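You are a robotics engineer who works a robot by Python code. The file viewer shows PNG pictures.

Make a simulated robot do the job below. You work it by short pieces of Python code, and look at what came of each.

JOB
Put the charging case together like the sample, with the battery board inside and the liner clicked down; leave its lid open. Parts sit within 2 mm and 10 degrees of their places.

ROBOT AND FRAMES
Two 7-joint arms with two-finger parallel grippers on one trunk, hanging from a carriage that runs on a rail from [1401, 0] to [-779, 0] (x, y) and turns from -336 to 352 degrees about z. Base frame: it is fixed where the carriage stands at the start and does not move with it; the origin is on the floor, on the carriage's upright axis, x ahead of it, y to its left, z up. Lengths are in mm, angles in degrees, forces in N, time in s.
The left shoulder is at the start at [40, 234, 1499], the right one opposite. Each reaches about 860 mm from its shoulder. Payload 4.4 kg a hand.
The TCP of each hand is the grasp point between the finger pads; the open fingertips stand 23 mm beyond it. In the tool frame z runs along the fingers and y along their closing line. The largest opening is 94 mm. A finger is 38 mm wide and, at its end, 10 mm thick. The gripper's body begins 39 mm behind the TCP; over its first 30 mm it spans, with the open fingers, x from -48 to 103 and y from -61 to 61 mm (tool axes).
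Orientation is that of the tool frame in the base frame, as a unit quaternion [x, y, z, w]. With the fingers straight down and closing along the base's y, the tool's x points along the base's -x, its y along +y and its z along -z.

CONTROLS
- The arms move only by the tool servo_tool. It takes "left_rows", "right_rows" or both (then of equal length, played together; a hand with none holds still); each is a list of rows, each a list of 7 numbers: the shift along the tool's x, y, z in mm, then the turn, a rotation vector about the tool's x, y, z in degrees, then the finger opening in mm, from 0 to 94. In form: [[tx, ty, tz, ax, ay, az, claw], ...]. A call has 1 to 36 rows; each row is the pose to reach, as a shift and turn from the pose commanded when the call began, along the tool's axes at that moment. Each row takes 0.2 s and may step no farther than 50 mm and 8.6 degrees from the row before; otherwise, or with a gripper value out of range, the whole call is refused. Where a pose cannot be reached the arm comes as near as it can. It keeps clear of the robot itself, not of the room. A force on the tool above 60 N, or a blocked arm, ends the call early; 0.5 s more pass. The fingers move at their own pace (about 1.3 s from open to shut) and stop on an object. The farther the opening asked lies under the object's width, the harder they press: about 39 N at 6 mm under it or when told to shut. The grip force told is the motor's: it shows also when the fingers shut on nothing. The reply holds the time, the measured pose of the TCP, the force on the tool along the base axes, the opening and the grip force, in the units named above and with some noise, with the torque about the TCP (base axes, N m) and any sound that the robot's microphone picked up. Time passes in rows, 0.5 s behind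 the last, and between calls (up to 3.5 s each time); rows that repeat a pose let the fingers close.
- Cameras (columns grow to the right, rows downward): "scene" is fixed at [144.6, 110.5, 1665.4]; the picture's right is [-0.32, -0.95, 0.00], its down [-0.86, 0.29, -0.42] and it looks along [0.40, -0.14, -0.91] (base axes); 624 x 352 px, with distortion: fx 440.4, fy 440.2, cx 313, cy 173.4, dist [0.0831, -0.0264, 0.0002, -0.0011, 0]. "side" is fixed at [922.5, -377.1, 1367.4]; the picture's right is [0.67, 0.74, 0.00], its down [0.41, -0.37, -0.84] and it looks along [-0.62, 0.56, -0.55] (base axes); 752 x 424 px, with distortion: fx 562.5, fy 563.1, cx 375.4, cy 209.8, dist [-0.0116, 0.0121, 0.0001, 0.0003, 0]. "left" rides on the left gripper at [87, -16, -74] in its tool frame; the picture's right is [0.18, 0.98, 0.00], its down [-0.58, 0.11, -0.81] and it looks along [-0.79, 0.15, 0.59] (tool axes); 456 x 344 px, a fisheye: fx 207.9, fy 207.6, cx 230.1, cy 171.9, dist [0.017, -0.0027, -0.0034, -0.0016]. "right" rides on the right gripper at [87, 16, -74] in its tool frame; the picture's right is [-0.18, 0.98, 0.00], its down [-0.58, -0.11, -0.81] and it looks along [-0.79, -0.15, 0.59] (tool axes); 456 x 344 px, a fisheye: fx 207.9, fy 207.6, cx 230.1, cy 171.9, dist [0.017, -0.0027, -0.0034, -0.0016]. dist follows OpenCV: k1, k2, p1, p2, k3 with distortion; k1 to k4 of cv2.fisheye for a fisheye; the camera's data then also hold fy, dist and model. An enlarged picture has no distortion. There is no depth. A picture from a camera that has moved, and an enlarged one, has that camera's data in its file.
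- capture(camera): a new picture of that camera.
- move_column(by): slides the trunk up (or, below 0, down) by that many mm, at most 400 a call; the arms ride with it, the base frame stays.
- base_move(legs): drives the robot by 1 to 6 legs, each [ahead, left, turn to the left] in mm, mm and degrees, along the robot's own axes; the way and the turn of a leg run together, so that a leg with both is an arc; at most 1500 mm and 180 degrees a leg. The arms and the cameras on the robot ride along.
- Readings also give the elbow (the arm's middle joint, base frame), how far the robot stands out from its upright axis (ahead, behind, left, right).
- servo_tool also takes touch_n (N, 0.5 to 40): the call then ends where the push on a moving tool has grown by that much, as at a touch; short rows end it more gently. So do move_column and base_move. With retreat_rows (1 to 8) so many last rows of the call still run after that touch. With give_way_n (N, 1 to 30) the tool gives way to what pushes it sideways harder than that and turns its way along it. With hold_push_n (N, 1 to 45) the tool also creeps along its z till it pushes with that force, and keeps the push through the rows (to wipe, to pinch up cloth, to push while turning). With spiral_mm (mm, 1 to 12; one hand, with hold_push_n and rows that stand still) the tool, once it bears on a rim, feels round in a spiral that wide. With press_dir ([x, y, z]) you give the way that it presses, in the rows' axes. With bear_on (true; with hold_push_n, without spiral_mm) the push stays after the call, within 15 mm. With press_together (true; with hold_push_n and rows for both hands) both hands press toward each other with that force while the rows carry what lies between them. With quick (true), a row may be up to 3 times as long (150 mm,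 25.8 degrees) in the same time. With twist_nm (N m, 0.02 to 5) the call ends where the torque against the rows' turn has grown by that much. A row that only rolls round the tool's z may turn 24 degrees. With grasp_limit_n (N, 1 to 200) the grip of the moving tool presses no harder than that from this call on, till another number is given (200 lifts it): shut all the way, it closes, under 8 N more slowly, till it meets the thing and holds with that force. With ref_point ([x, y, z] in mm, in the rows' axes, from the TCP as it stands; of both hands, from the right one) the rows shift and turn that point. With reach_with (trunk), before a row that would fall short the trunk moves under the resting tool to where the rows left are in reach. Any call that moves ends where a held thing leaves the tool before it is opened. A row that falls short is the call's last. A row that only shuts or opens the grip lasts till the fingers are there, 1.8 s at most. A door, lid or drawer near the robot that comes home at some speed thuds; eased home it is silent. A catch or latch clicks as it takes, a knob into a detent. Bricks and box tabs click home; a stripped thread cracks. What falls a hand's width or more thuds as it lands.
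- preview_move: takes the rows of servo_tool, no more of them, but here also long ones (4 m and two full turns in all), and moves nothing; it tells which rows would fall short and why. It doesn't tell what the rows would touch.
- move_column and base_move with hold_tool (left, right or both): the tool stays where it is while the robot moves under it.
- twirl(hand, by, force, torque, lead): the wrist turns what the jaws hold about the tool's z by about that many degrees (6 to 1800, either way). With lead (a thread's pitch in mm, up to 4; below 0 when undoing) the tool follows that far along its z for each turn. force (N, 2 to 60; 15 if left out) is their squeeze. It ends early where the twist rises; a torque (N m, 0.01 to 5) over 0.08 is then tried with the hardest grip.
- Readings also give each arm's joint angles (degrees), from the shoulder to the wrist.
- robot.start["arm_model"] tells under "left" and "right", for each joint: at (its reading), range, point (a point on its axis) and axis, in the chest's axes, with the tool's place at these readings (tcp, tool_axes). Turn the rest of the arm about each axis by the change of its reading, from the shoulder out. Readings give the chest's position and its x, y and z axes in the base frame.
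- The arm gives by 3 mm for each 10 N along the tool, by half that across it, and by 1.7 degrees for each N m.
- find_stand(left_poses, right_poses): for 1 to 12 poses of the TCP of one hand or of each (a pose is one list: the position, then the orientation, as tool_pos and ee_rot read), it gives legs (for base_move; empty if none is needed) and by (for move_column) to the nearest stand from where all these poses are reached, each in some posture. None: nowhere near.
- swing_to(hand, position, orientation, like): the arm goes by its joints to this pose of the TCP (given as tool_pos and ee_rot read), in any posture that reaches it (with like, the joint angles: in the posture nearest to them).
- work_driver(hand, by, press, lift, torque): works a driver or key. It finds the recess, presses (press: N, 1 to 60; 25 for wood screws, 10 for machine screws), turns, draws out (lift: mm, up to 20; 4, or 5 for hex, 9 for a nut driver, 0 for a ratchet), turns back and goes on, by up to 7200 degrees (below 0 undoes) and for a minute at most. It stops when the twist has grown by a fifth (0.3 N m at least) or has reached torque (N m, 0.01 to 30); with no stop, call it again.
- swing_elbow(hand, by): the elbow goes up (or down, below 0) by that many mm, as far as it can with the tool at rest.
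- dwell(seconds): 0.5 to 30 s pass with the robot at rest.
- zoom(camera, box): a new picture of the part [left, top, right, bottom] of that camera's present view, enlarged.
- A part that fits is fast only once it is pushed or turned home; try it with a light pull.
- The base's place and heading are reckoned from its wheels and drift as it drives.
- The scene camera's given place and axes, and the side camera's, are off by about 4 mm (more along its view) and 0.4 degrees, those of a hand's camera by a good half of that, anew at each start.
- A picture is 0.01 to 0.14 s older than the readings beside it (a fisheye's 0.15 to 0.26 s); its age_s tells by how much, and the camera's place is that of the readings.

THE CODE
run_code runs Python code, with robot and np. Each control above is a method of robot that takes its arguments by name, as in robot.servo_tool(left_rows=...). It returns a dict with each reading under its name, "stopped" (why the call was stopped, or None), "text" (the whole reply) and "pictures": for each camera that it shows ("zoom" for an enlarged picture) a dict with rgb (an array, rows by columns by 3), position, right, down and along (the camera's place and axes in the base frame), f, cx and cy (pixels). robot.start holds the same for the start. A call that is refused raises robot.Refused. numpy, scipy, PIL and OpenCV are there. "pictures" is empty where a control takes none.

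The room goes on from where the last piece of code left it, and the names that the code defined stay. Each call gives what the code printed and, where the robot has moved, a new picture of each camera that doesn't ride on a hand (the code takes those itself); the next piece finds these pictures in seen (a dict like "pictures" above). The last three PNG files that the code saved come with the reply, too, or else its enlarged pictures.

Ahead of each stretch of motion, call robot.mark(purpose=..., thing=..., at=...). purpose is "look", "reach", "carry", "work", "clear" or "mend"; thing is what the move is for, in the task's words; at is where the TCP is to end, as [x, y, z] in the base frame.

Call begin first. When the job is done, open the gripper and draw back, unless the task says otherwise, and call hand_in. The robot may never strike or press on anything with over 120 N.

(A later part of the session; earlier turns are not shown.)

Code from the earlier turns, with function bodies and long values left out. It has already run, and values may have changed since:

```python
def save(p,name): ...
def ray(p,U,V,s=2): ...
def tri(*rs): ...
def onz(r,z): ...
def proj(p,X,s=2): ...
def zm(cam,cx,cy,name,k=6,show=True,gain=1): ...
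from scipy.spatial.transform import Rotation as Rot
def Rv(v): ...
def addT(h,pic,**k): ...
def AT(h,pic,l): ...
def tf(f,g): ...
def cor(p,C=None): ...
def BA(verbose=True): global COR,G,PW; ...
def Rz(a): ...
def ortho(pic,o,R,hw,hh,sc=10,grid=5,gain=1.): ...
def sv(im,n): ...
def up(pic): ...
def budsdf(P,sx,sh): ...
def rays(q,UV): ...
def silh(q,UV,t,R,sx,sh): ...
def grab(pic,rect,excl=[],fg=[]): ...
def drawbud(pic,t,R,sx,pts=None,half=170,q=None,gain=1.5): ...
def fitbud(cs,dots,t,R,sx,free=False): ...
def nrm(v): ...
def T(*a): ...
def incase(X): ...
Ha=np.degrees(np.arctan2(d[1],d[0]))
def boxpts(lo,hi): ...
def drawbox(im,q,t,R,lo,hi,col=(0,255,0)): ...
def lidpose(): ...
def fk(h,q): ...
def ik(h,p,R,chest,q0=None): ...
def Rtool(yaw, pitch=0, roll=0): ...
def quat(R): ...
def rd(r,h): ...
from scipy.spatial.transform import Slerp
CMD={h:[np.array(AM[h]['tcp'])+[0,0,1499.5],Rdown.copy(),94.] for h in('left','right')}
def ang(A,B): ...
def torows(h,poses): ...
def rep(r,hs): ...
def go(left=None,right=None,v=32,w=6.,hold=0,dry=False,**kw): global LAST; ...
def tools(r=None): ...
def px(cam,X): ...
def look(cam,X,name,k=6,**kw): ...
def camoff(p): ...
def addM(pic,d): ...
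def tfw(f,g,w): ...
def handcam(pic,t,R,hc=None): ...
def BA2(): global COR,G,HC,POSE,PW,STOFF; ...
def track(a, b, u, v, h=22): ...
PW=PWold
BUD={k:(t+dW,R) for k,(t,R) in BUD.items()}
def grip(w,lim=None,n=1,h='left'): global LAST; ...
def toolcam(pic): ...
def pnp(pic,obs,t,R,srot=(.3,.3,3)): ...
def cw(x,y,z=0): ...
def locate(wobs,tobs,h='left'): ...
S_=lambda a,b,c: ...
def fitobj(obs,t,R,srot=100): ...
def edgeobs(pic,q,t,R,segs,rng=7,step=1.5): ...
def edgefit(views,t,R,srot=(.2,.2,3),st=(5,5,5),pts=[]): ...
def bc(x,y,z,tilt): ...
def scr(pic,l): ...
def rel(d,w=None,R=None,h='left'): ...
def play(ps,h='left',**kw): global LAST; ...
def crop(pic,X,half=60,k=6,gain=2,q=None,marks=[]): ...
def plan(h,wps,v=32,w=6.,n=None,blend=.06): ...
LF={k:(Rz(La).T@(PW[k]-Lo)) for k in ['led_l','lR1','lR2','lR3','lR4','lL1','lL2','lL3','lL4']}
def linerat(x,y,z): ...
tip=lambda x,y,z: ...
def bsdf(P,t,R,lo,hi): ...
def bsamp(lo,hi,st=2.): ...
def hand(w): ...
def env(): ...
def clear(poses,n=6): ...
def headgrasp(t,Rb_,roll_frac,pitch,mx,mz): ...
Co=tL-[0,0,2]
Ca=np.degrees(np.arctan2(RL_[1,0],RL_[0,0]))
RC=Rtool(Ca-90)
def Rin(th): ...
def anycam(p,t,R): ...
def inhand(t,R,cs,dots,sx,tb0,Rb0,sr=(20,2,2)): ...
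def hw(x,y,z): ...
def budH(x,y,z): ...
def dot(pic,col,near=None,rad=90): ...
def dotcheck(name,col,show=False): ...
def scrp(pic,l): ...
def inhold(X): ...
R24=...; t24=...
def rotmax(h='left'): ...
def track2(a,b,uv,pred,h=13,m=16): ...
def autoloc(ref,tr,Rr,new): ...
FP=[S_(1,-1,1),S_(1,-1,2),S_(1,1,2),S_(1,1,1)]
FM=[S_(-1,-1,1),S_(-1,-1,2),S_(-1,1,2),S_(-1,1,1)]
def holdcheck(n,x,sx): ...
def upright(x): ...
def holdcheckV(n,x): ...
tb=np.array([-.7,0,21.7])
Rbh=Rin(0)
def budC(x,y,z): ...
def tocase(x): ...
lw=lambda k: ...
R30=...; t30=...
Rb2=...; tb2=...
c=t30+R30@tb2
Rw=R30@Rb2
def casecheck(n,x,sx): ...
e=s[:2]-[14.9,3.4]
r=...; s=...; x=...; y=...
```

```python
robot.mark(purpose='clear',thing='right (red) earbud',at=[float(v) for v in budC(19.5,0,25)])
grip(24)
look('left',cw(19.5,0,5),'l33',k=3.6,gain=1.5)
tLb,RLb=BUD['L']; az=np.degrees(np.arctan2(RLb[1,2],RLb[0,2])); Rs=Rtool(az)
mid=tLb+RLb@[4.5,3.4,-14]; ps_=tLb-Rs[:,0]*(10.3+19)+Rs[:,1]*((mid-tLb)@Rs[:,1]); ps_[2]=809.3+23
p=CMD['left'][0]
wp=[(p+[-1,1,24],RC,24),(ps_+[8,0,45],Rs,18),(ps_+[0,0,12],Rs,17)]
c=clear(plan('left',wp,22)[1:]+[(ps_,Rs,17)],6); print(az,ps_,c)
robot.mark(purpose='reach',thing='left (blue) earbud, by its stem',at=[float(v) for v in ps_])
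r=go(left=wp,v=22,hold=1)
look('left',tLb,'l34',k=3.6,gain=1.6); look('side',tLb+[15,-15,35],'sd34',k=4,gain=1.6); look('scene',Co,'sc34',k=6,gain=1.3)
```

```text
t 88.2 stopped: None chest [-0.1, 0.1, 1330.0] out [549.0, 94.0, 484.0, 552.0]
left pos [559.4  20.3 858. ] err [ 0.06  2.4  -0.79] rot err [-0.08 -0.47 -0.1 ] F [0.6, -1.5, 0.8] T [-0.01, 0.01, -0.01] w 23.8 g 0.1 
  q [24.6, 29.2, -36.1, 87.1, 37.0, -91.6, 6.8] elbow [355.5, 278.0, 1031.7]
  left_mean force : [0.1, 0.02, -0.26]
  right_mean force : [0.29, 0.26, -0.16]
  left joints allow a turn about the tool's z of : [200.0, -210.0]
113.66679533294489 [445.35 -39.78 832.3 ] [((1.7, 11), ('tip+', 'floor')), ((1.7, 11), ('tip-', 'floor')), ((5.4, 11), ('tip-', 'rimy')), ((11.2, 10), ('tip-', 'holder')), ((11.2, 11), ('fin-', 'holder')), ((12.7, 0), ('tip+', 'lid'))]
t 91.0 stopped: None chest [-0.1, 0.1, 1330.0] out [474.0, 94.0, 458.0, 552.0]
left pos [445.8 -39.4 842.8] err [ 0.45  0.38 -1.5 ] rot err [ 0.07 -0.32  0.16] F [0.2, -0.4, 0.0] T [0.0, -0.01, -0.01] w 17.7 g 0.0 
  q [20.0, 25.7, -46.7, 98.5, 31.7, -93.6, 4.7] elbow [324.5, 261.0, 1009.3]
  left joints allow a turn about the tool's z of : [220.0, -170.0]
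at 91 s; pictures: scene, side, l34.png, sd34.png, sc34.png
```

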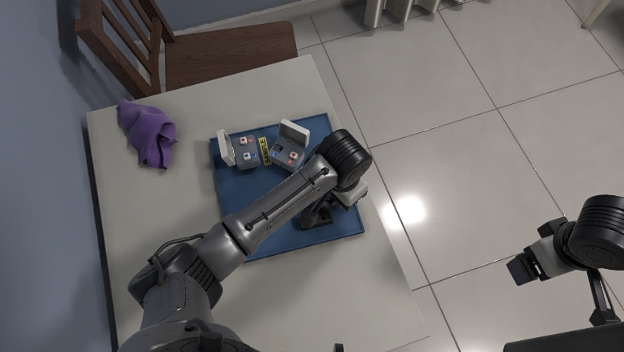

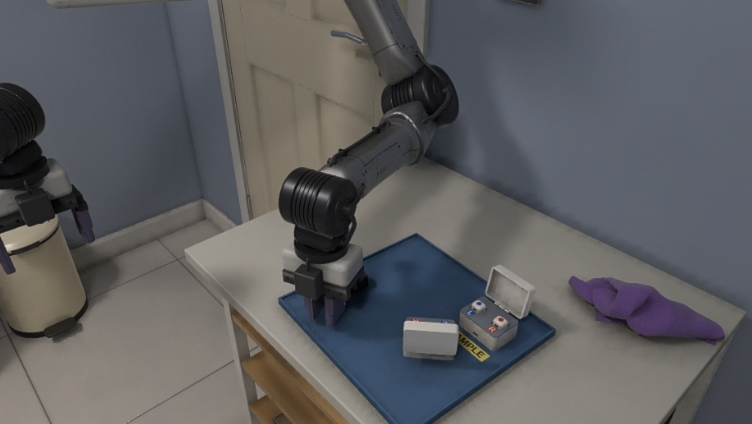

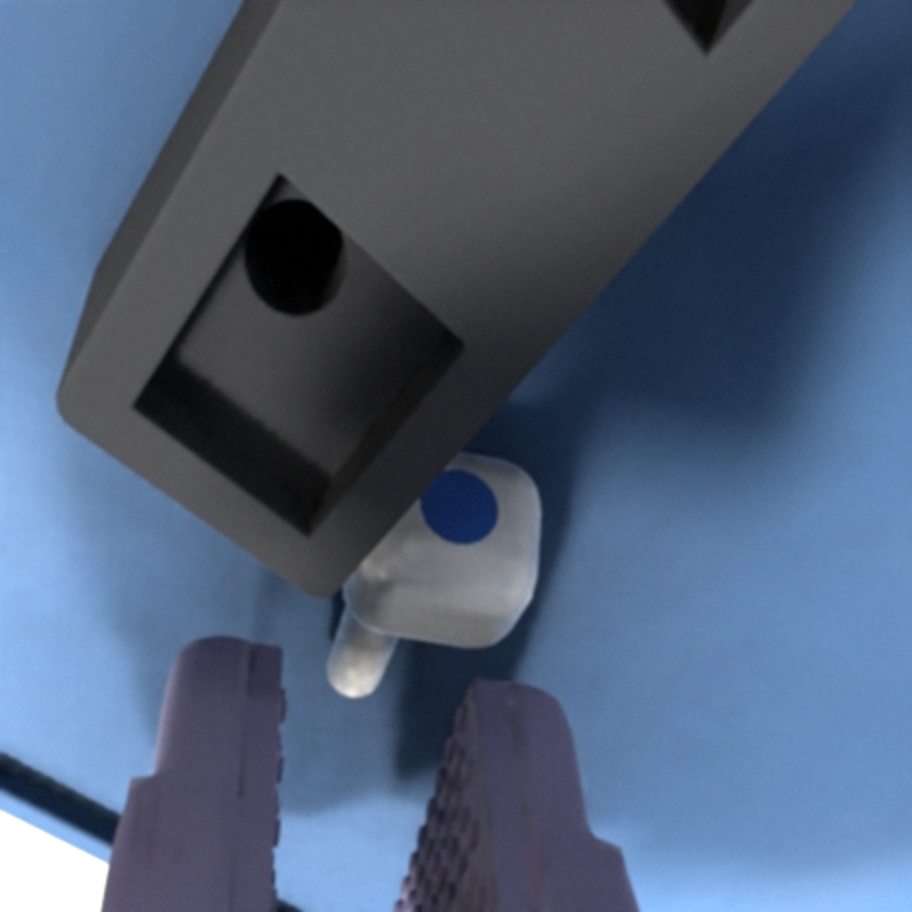

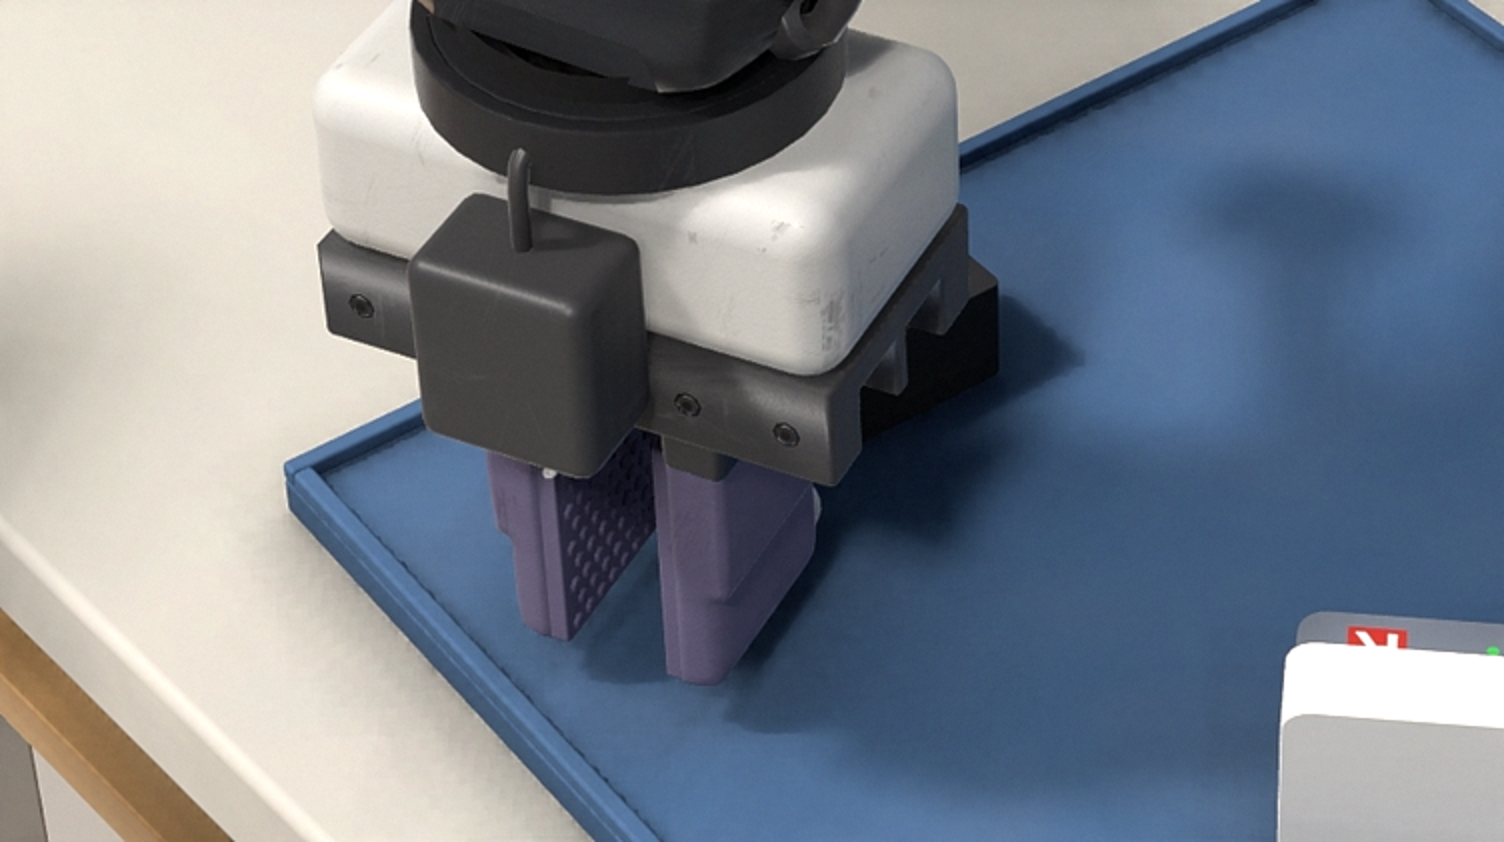

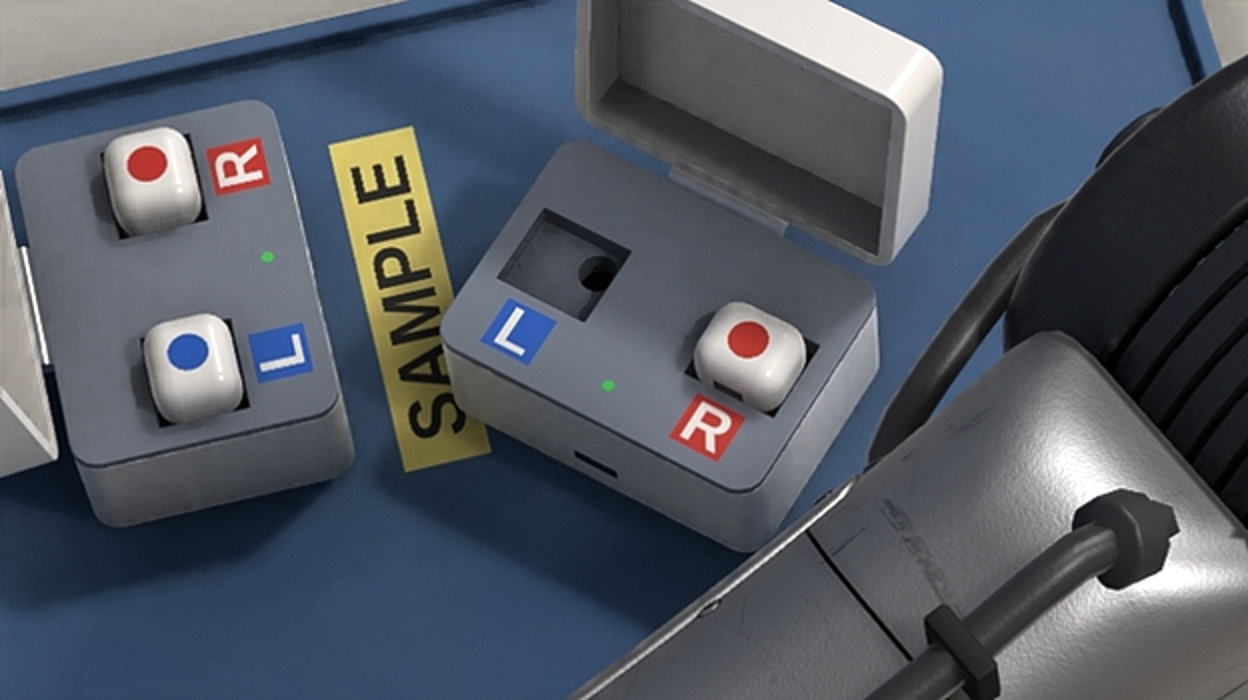

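```python
qs=cor('sc34')
tL,RL_=fitobj([(qs,LF[k],uv) for k,uv in dict(led_l=(608,385),lL4=(544,208),lL1=(631,250),lL2=(584,322),lL3=(497,279),lR1=(820,344),lR2=(773,417),lR3=(685,373)).items()]+[(cor('sd34'),LF['led_l'],(1494,652))],cw(0,0,2),Rz(Ca),srot=np.array([.2,.2,5]))
print('liner',incase(tL),np.degrees(Rot.from_matrix(Rz(Ca).T@RL_).as_rotvec()))
Co=tL-[0,0,2]; Ca=np.degrees(np.arctan2(RL_[1,0],RL_[0,0])); RC=Rtool(Ca-90)
t34,R34=locate([('l34',PW[k],uv) for k,uv in dict(h8=(281,172),h5=(467,344),h6=(310,536),h7=(132,406),h2=(707,56)).items()]+[('l34',tLb+6.5*RLb[:,2],(459,507))],scr('sd34',[(361,306),None,(687,405),(786,434)]))
sv(drawbud('l34',tLb,RLb,1,q=handcam('l34',t34,R34)),'a')
e=t34-CMD['left'][0]; assert np.linalg.norm(e[:2])<1.6
CMD['left'][0]=CMD['left'][0]+[0,0,-1]
r=play([(ps_+[0,0,z],Rs,17) for z in(8.5,5.5,3,1.4,.4,0)],touch_n=4.5)
if not r['stopped']:
    r=grip(0,10,1)
look('left',tLb,'l35',k=3.6,gain=1.6)
```

```text
res [ 0.4  0.1 -0.6 -0.6  0.3  1.   0.2  0.2 -1.1 -1.   0.1  0.7  0.7  0.1 -1.1 -0.9 -1.   0.3  0.1 -0.5 -0. ]
liner [-1.23  0.06  1.77] [ 0.02 -0.1  -0.08]
res [ 1.1 -0.  -2.5  0.2 -1.5 -0.   0.2  0.7  0.3 -4.8  0.9  0.8 -0.1 -0.1  0.2 -0.7  0.2 -0.   0.8  1.  -0.7  0.6  0.3  0.2]
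tool [446.19 -39.81 842.15] minus cmd [ 0.84 -0.03 -2.15] rot [ 0.16 -0.27  0.19]
t 92.6 stopped: None chest [-0.1, 0.1, 1330.0] out [474.0, 94.0, 456.0, 552.0]
left pos [445.3 -40.2 831.8] err [-0.05 -0.42 -0.5 ] rot err [ 0.07 -0.32  0.16] F [-0.2, -1.0, -0.3] T [-0.02, 0.02, 0.01] w 17.7 g 0.0 
  q [19.7, 25.4, -47.0, 96.9, 31.2, -92.1, 4.3] elbow [320.1, 260.2, 1010.1]
  left joints allow a turn about the tool's z of : [220.0, -170.0]
t 93.7 stopped: None chest [-0.1, 0.1, 1330.0] out [474.0, 94.0, 456.0, 552.0]
left pos [445.4 -40.3 831.7] err [ 0.05 -0.52 -0.6 ] rot err [ 0.07 -0.32  0.16] F [-0.7, -0.2, -0.4] T [-0.01, -0.01, 0.03] w 4.6 g 22.2 
  q [19.7, 25.3, -47.0, 96.9, 31.1, -92.1, 4.3] elbow [320.1, 260.2, 1010.1]
  left_mean force : [-0.02, 0.31, 0.3]
  right_mean force : [-0.07, -0.01, 0.16]
  left joints allow a turn about the tool's z of : [220.0, -170.0]
at 94 s; pictures: scene, side, a.png, l35.png
```

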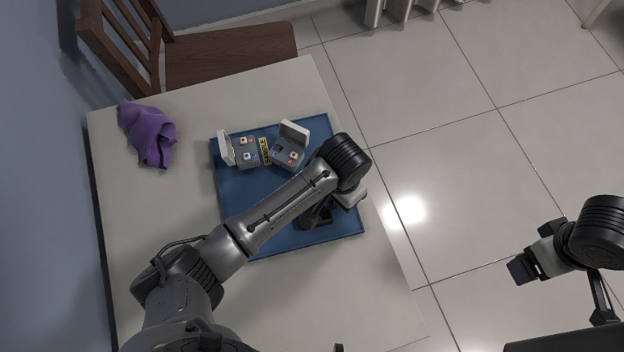

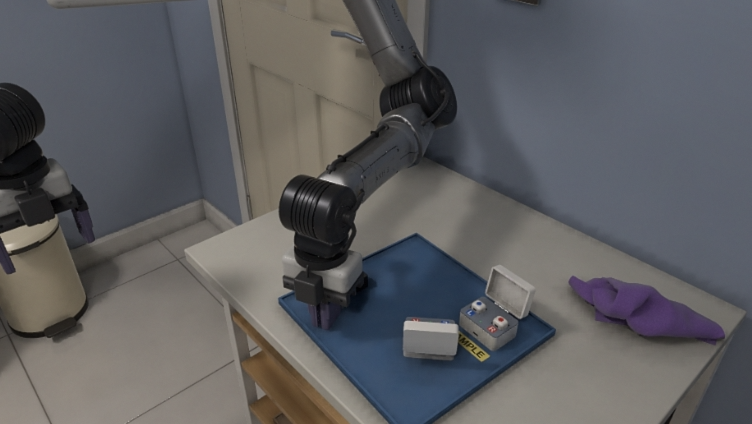

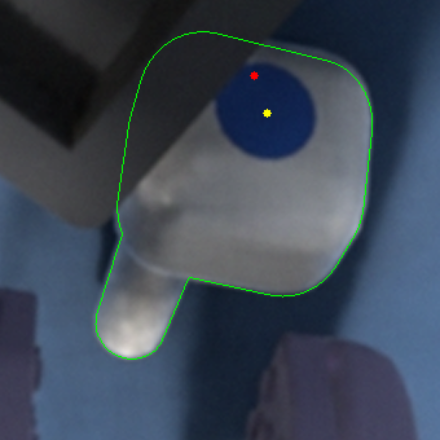

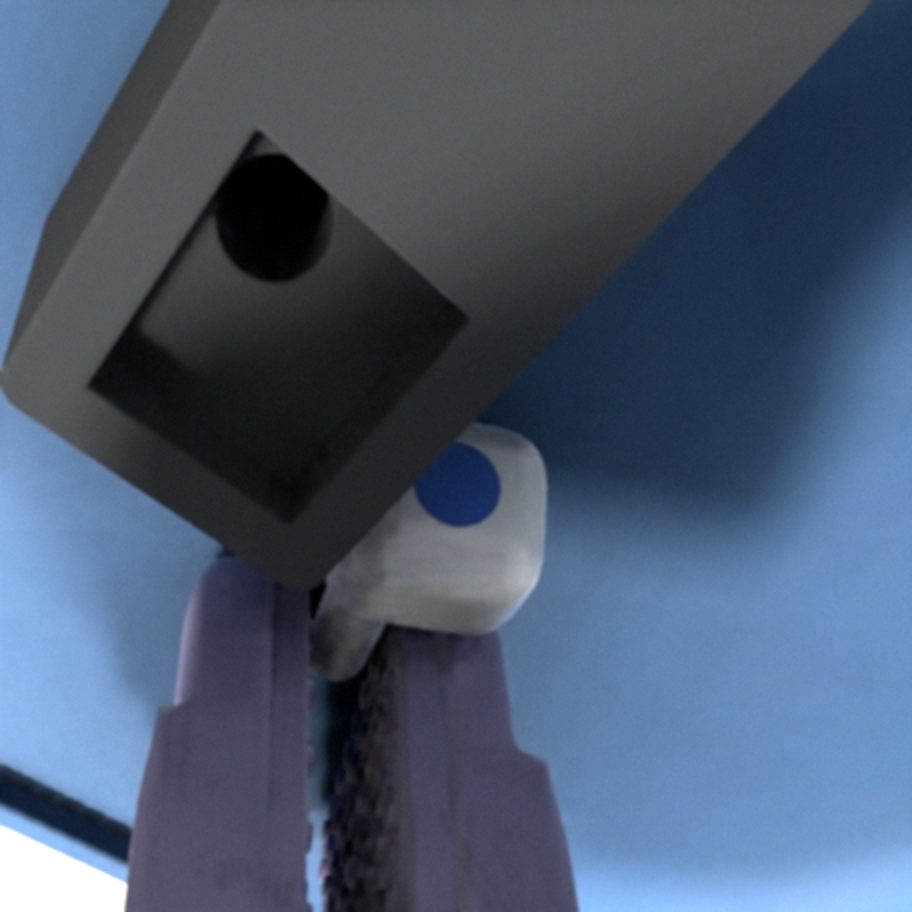

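```python
tb=Rs.T@(tLb-ps_); Rbh=Rs.T@RLb
def budat(xy,yaw,dz): R=Rtool(yaw); return (np.r_[xy,tLb[2]+dz]-R@tb,R,0)
wp=[budat([444,-13],106,5),budat([467,-15],64,5),budat([470,-15],60,.4)]
pe,Re,_=wp[-1]; tn,Rn=pe+Re@tb,Re@Rbh
pg,Rg=headgrasp(tn,Rn,0,0,5.5,5.2); print(clear(plan('left',wp,10,6),4),clear([(pg,Rg,26)],4))
robot.mark(purpose='carry',thing='left (blue) earbud, clear of the holder',at=[float(v) for v in pe])
r=go(left=wp,v=10,w=6)
if not r['stopped']: grip(27)
look('left',tn,'l36',k=4,gain=1.6); look('side',tn+[0,0,30],'sd36',k=4,gain=1.6); look('scene',tn+[-10,-10,30],'sc36',k=5,gain=1.5)
```

```text
[((2.1, 12), ('tip+', 'floor')), ((2.1, 12), ('tip-', 'floor')), ((7.7, 1), ('tip-', 'rimy')), ((10.1, 4), ('fin-', 'holder'))] [((3.9, 0), ('tip+', 'floor')), ((3.9, 0), ('tip-', 'floor')), ((14.3, 0), ('fin-', 'holder')), ((19.7, 0), ('tip-', 'holder'))]
t 96.6 stopped: None chest [-0.1, 0.2, 1330.0] out [478.0, 94.0, 486.0, 552.0]
left pos [452.3 -37.5 832. ] err [ 1.    0.53 -0.7 ] rot err [ 0.16 -0.04  0.  ] F [-0.7, -0.4, -0.3] T [-0.02, -0.01, 0.01] w 5.0 g 12.6 
  q [28.5, 31.2, -60.2, 96.3, 39.8, -85.9, -41.6] elbow [364.0, 271.9, 1040.7]
  left joints allow a turn about the tool's z of : [150.0, -230.0]
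t 97.6 stopped: None chest [-0.1, 0.1, 1330.0] out [478.0, 94.0, 486.0, 552.0]
left pos [452.4 -37.6 832. ] err [ 1.1   0.43 -0.7 ] rot err [ 0.16 -0.04  0.  ] F [0.0, 0.2, -0.1] T [-0.01, -0.02, -0.01] w 26.8 g 0.1 
  q [28.5, 31.1, -60.2, 96.3, 39.8, -85.9, -41.6] elbow [364.0, 271.9, 1040.7]
  left_mean force : [-0.07, 0.1, -0.04]
  right_mean force : [-0.06, 0.04, 0.03]
  left joints allow a turn about the tool's z of : [150.0, -230.0]
at 98 s; pictures: scene, side, l36.png, sd36.png, sc36.png
```

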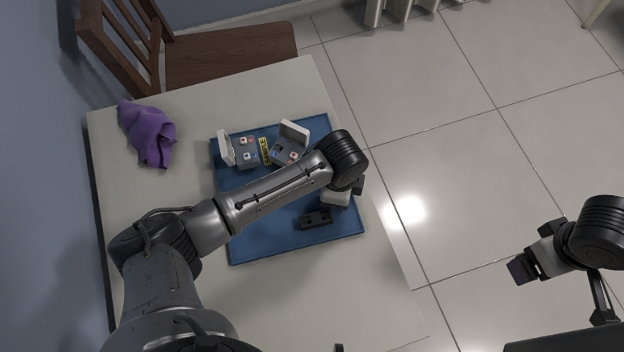

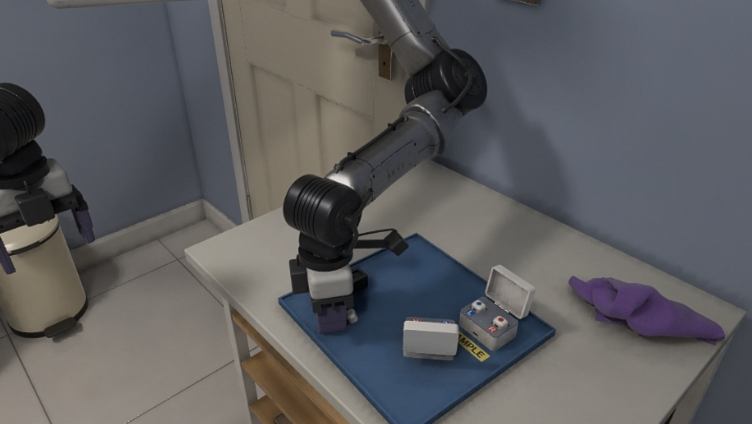

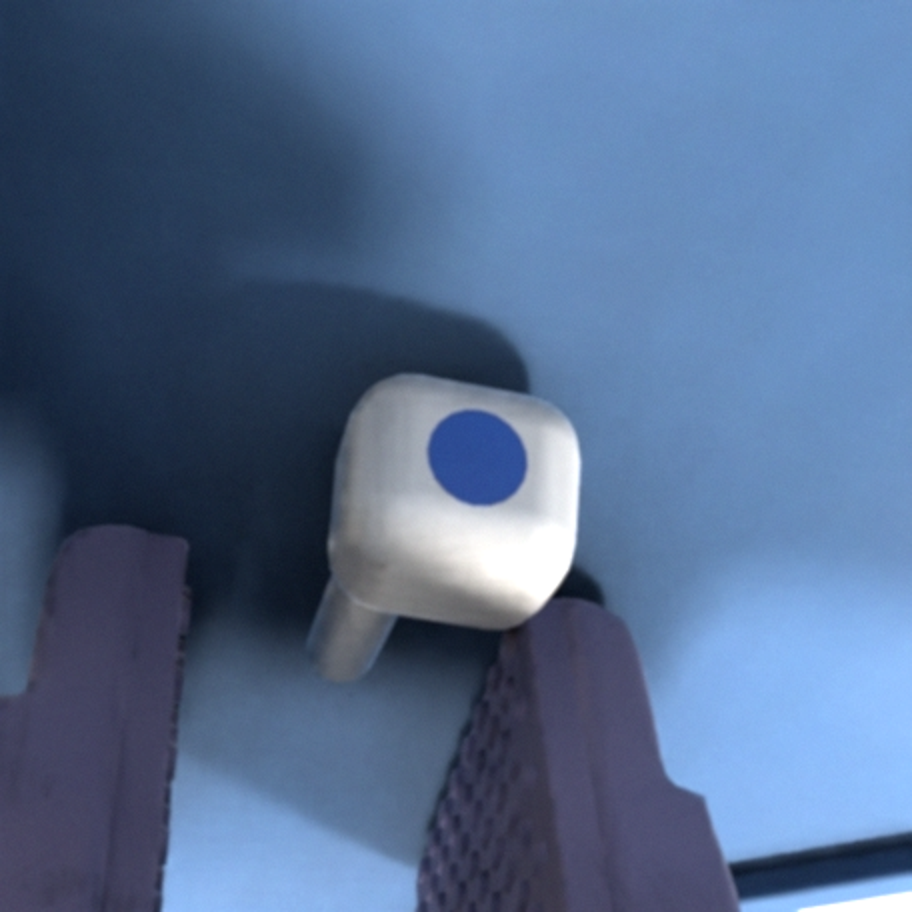

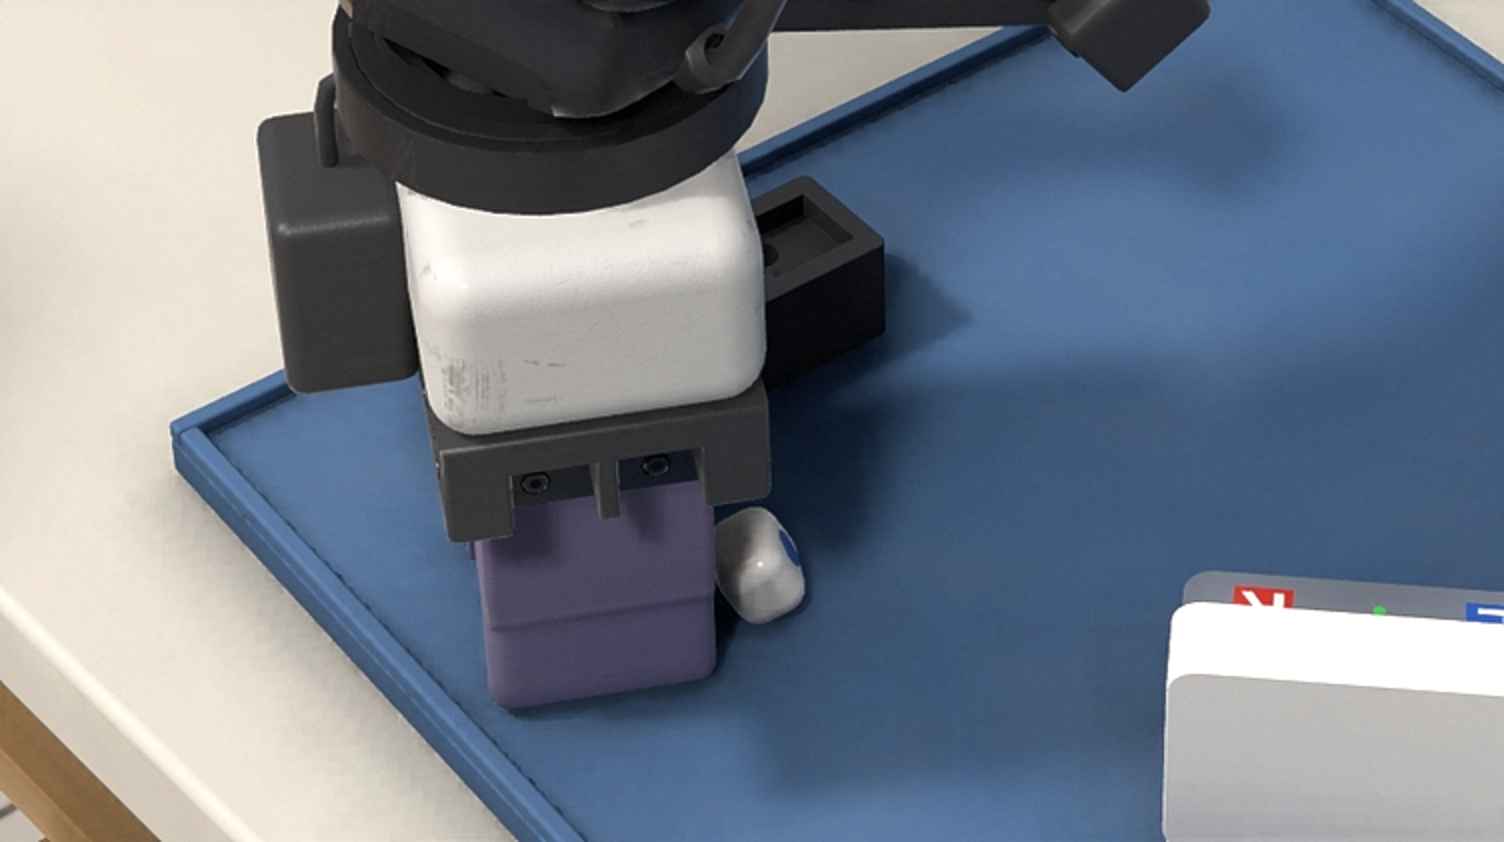

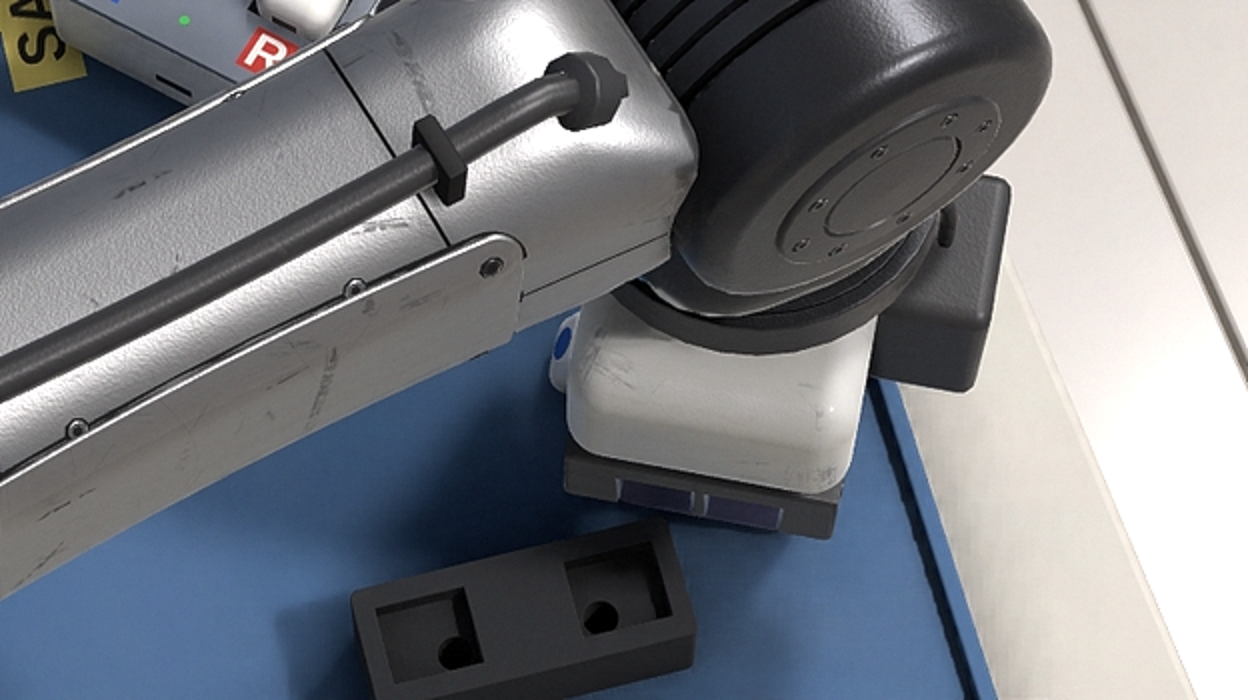

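```python
print([proj(cor('sc36'),PW[k])-uv for k,uv in dict(h1=(374,609),h3=(484,662),h5=(565,562),h7=(673,615)).items()])
t36,R36=locate([],[('sd36',('f',-1,1),(535,483)),('sd36',('f',1,1),(655,465)),('sd36',('r',-1,1,0),(450,541)),('sd36',('r',1,1,0),(770,496)),('sc36',('r',1,-1,0),(564,490)),('sc36',('r',-1,-1,0),(831,539))])
tb2,Rb2=inhand(t36,R36,[('l36',[(410,373),(470,384),(540,399),(580,460),(576,540),(550,600),(500,630),(430,621),(329,545),(338,460),(362,397),(308,645),(340,682),(370,668),(388,632)]),('sd36',[(750,507),(780,521),(805,585),(790,610),(755,624),(725,595)])],[('l36',477,457),('sc36',563,343),('sd36',790,547)],1,tb,Rbh,sr=(10,10,10))
tn,Rn=t36+R36@tb2,R36@Rb2; print(tn,'\n',Rn)
pg,Rg=headgrasp(tn,Rn,.5,0,5.3,4.8); p,R0,_=CMD['left']
wp=[(pg-Rg[:,0]*41+[0,0,1],Rg,27),(pg,Rg,27)]
print(clear(plan('left',wp,10,6),3))
robot.mark(purpose='reach',thing='left (blue) earbud, by its head',at=[float(v) for v in pg])
a=pg-Rg[:,0]*42+[0,0,1]
ps=[((p+a)/2,Rg,27),(a,Rg,27)]+[(pg-Rg[:,0]*d+[0,0,d/42],Rg,27) for d in(38,30,21,13,7,3,1,0)]
r=play(ps)
if not r['stopped']: grip(0,12,2)
look('left',tn,'l37',k=4.5,gain=1.6); look('side',tn+[0,0,30],'sd37',k=4,gain=1.6); look('scene',tn+[0,0,30],'sc37',k=5,gain=1.5)
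```

```text
[array([ 0.51, -0.66]), array([-1.45, -0.38]), array([-1.29,  1.18]), array([-0.35, -0.24])]
res [-0.2  0.1  1.4  0.2 -0.1  0.8 -1.  -1.3  0.8 -0.  -1.3 -0.2 -0.6  1.4  0.2 -0.5  0.2  0.1]
tool [451.39 -37.65 832.15] minus cmd [ 0.1   0.38 -0.55] rot [ 0.09 -0.02  0.02]
res [ 1.   0.7  0.7  0.5  1.   2.3  1.3  1.5  0.3  0.3  1.  -0.3  0.3 -0.2 -0.4  0.5  1.4  0.4  0.7  2.8  0.9  0.1  0.3 -0.2 -1.3  1.4 -0.7  0.7  0.1 -0.6  0.4
  0.4 -0.1 -0.  -0.   0.2] 
x [ 0.7   0.12 -0.11 -0.47 -0.12  2.3 ]
[470.55 -14.04 816.29] 
 [[-0.86 -0.24  0.45]
 [ 0.51 -0.38  0.77]
 [-0.01  0.9   0.44]]
[((3.6, 0), ('tip-', 'floor')), ((3.8, 0), ('tip+', 'floor')), ((5.8, 0), ('fin-', 'holder'))]
t 99.9 stopped: None chest [-0.1, 0.1, 1330.0] out [486.0, 94.0, 515.0, 552.0]
left pos [476.8  -2.9 835.6] err [-0.56 -0.75  1.12] rot err [ 0.21 -0.2  -0.12] F [-0.1, -0.2, 0.4] T [0.02, -0.03, 0.01] w 26.8 g 0.1 
  q [28.3, 35.8, -58.7, 96.6, 42.1, -83.5, -45.5] elbow [371.2, 301.0, 1056.3]
  left joints allow a turn about the tool's z of : [140.0, -250.0]
t 101.5 stopped: None chest [-0.1, 0.1, 1330.0] out [485.0, 94.0, 515.0, 552.0]
left pos [476.7  -2.7 835.4] err [-0.66 -0.55  0.92] rot err [ 0.21 -0.2  -0.12] F [0.3, 0.5, 0.8] T [-0.01, 0.01, -0.01] w 16.7 g 9.8 
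  q [28.3, 35.9, -58.7, 96.6, 42.1, -83.5, -45.5] elbow [371.2, 301.0, 1056.3]
  left_mean force : [-0.34, -0.01, 0.03]
  right_mean force : [0.11, -0.02, 0.01]
  left joints allow a turn about the tool's z of : [140.0, -250.0]
at 102 s; pictures: scene, side, l37.png, sd37.png, sc37.png
```

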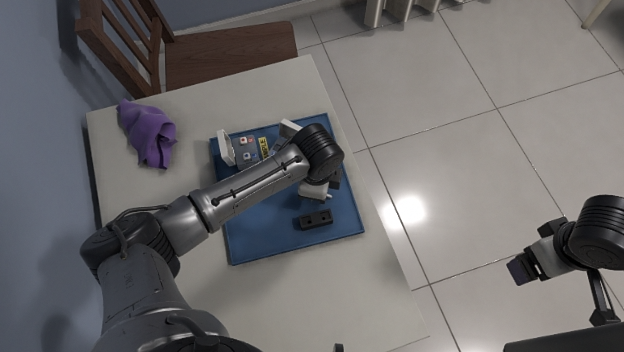

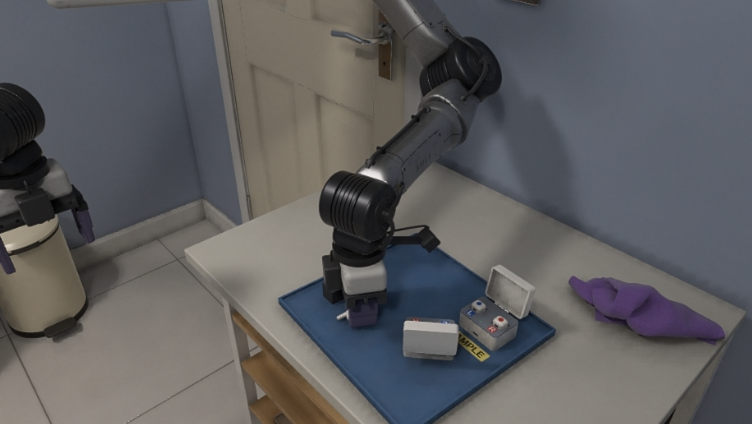

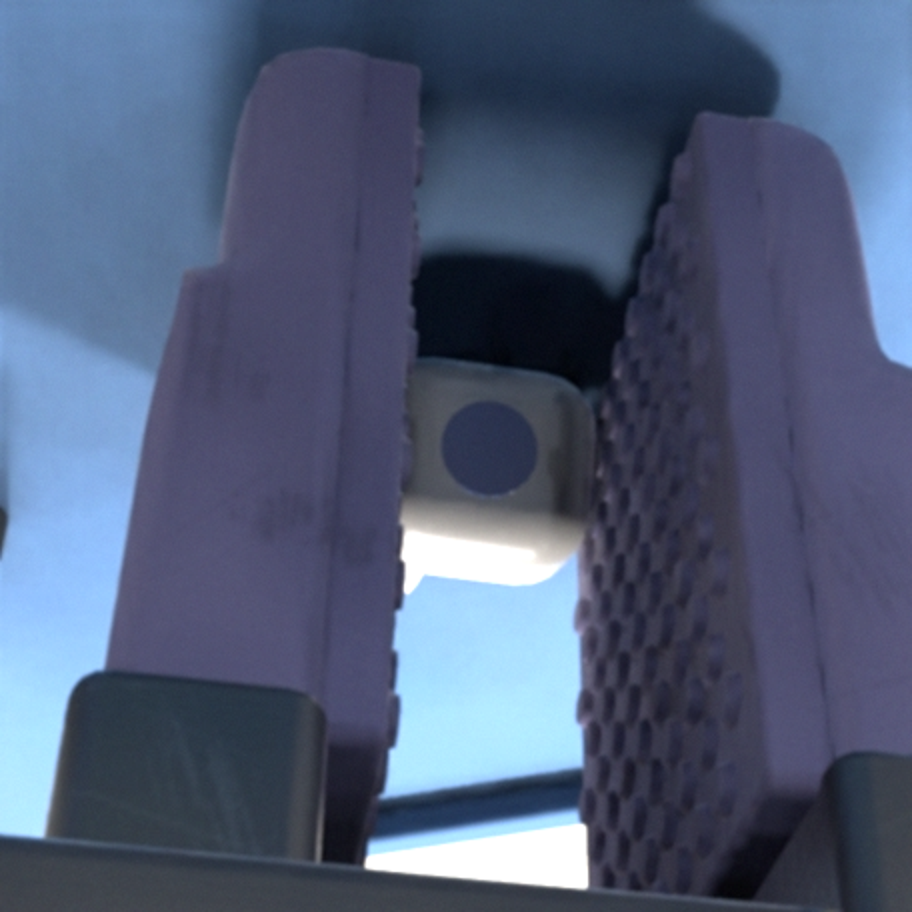

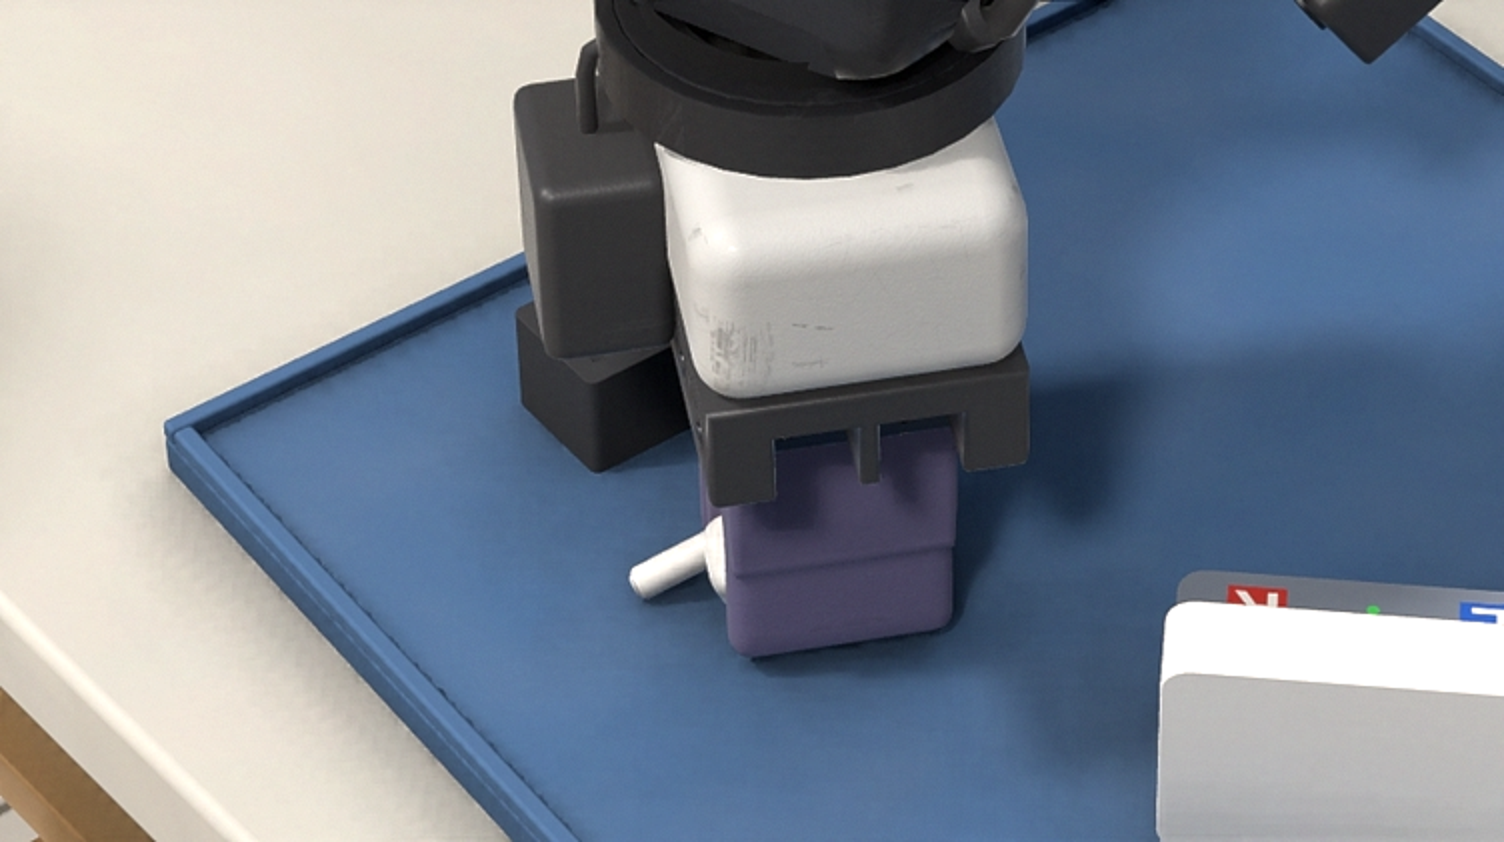

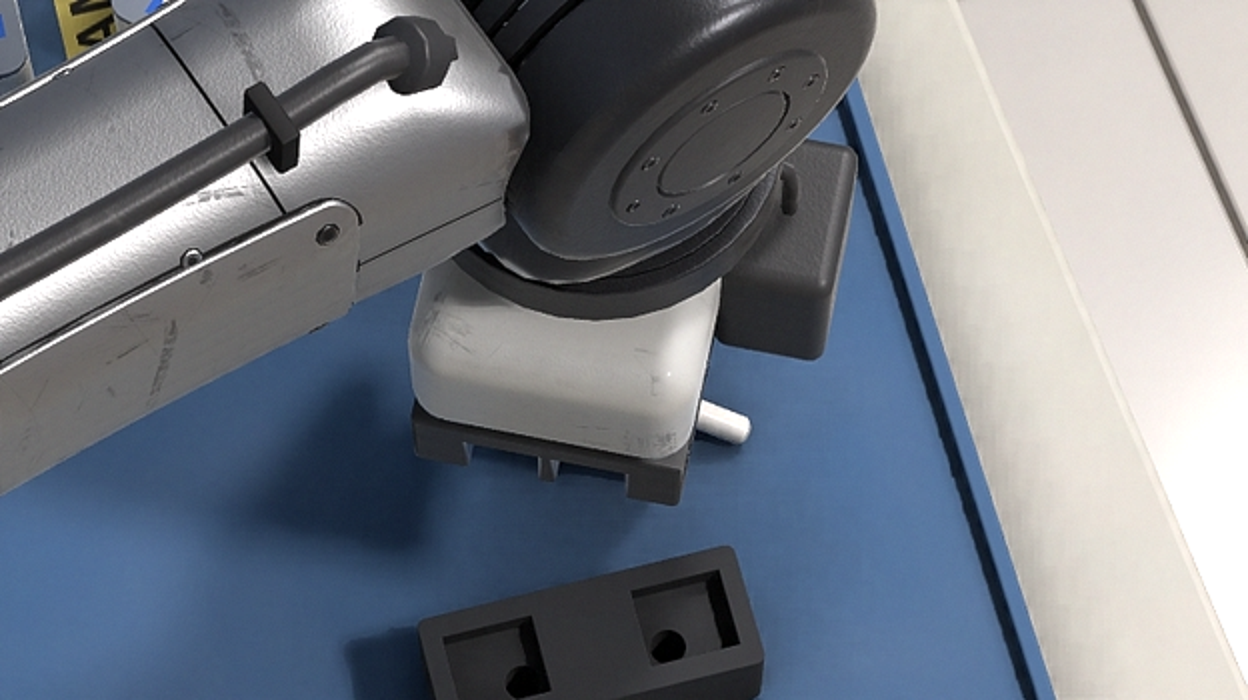

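```python
t37,R37=locate([],[('sd37',('r',-1,1,0),(712,506)),('sd37',('r',1,1,0),(1028,462)),('sd37',('r',-1,1,1),(709,416)),('sc37',('r',1,-1,0),(415,455)),('sc37',('r',-1,-1,0),(679,506))])
tb,Rbh=inhand(t37,R37,[('l37',[(440,359),(500,366),(560,378),(450,579),(520,586),(560,570)]),('sd37',[(660,553),(690,539),(670,588),(695,575),(629,577),(642,599)]),('sc37',[(720,406),(740,413),(715,437),(735,444),(751,428)])],[('l37',489,448)],1,np.array([-13,0,19.]),Rin(64)); print(tb)
RH=Rz(Ha)@Rbh.T; p,R0,_=CMD['left']; sl=Slerp([0,1],Rot.from_matrix([R0,RH]))
def hp(c,s): R=sl(s).as_matrix(); return (np.asarray(c,float)-R@tb,R,0)
c0=p+R0@tb
wp=[hp(c0+[0,0,22],.05),hp([450,-8,866],.55),hp(hw(-19.5,-3,38),.97),hp(hw(-19.5,0,25),1)]
ps=plan('left',wp,18,6.5); print(len(ps),clear(ps[1:],3),min(min(bsdf(p+R@(tb+Rbh@[4.5,3.4,-18]),*e) for e in env().values()) for p,R,w in ps[1:-4]))
robot.mark(purpose='carry',thing='left (blue) earbud',at=[float(v) for v in budH(-19.5,0,8)])
r=go(left=wp,v=18,w=6.5,hold=1)
X=hw(-19.5,0,15); look('left',X,'l38',k=4,gain=1.8); look('side',X+[-25,0,25],'sd38',k=4.5,gain=1.8); look('scene',X+[-15,0,0],'sc38',k=5,gain=1.8)
t38,R38=autoloc([('sd24',FP),('sc24',FP)],t24,R24,['sd38','sc38'])
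```

```text
res [ 0.4  0.3 -0.6 -1.1 -0.4  0.4  0.6  0.1 -1.3 -0.5  0.3  1.8 -1.1 -0.5  0.2  0. ]
tool [476.67  -2.38 834.28] minus cmd [-0.69 -0.22 -0.2 ] rot [ 0.13 -0.17 -0.11]
res [ 0.8  2.1  1.9  2.1  1.   1.1  0.8 -0.1  0.6 -0.1  0.6  0.   0.7  1.2  1.8  1.3 -0.1 -0.   0.2 -0.2 -0.4  0.6 -0.3  0.1 -0.1 -0.7] 
x [-0.7   0.17 -0.59  1.34 -0.19 -1.32]
[-13.7    0.17  18.41]
18 [((18.2, 16), ('tip-', 'holder')), ((18.3, 16), ('tip+', 'holder')), ((22.7, 0), ('tip-', 'floor'))] 19.389086057595023
t 105.4 stopped: None chest [-0.0, 0.1, 1330.0] out [399.0, 94.0, 494.0, 552.0]
left pos [404.7   2.2 873.7] err [ 0.52  1.86 -1.21] rot err [0.13 0.08 0.43] F [-0.2, 0.7, -0.7] T [-0.01, 0.01, -0.01] w 16.7 g 10.5 
  q [36.9, 34.6, -103.5, 111.9, -28.0, -104.5, -62.9] elbow [387.3, 282.8, 1064.5]
  left joints allow a turn about the tool's z of : [150.0, -290.0]
n 8
res [ 0.1 -0.   0.2  0.1  0.3 -0.1  0.6  0.1  0.5  0.4  0.4  0.3  0.3 -0.1  0.3 -0.3  0.   0.5  0.9  0.1  0.1 -0.7]
tool [404.36   1.3  874.59] minus cmd [ 0.17  0.95 -0.32] rot [0.14 0.09 0.33]
at 105 s; pictures: scene, side, l38.png, sd38.png, sc38.png
```

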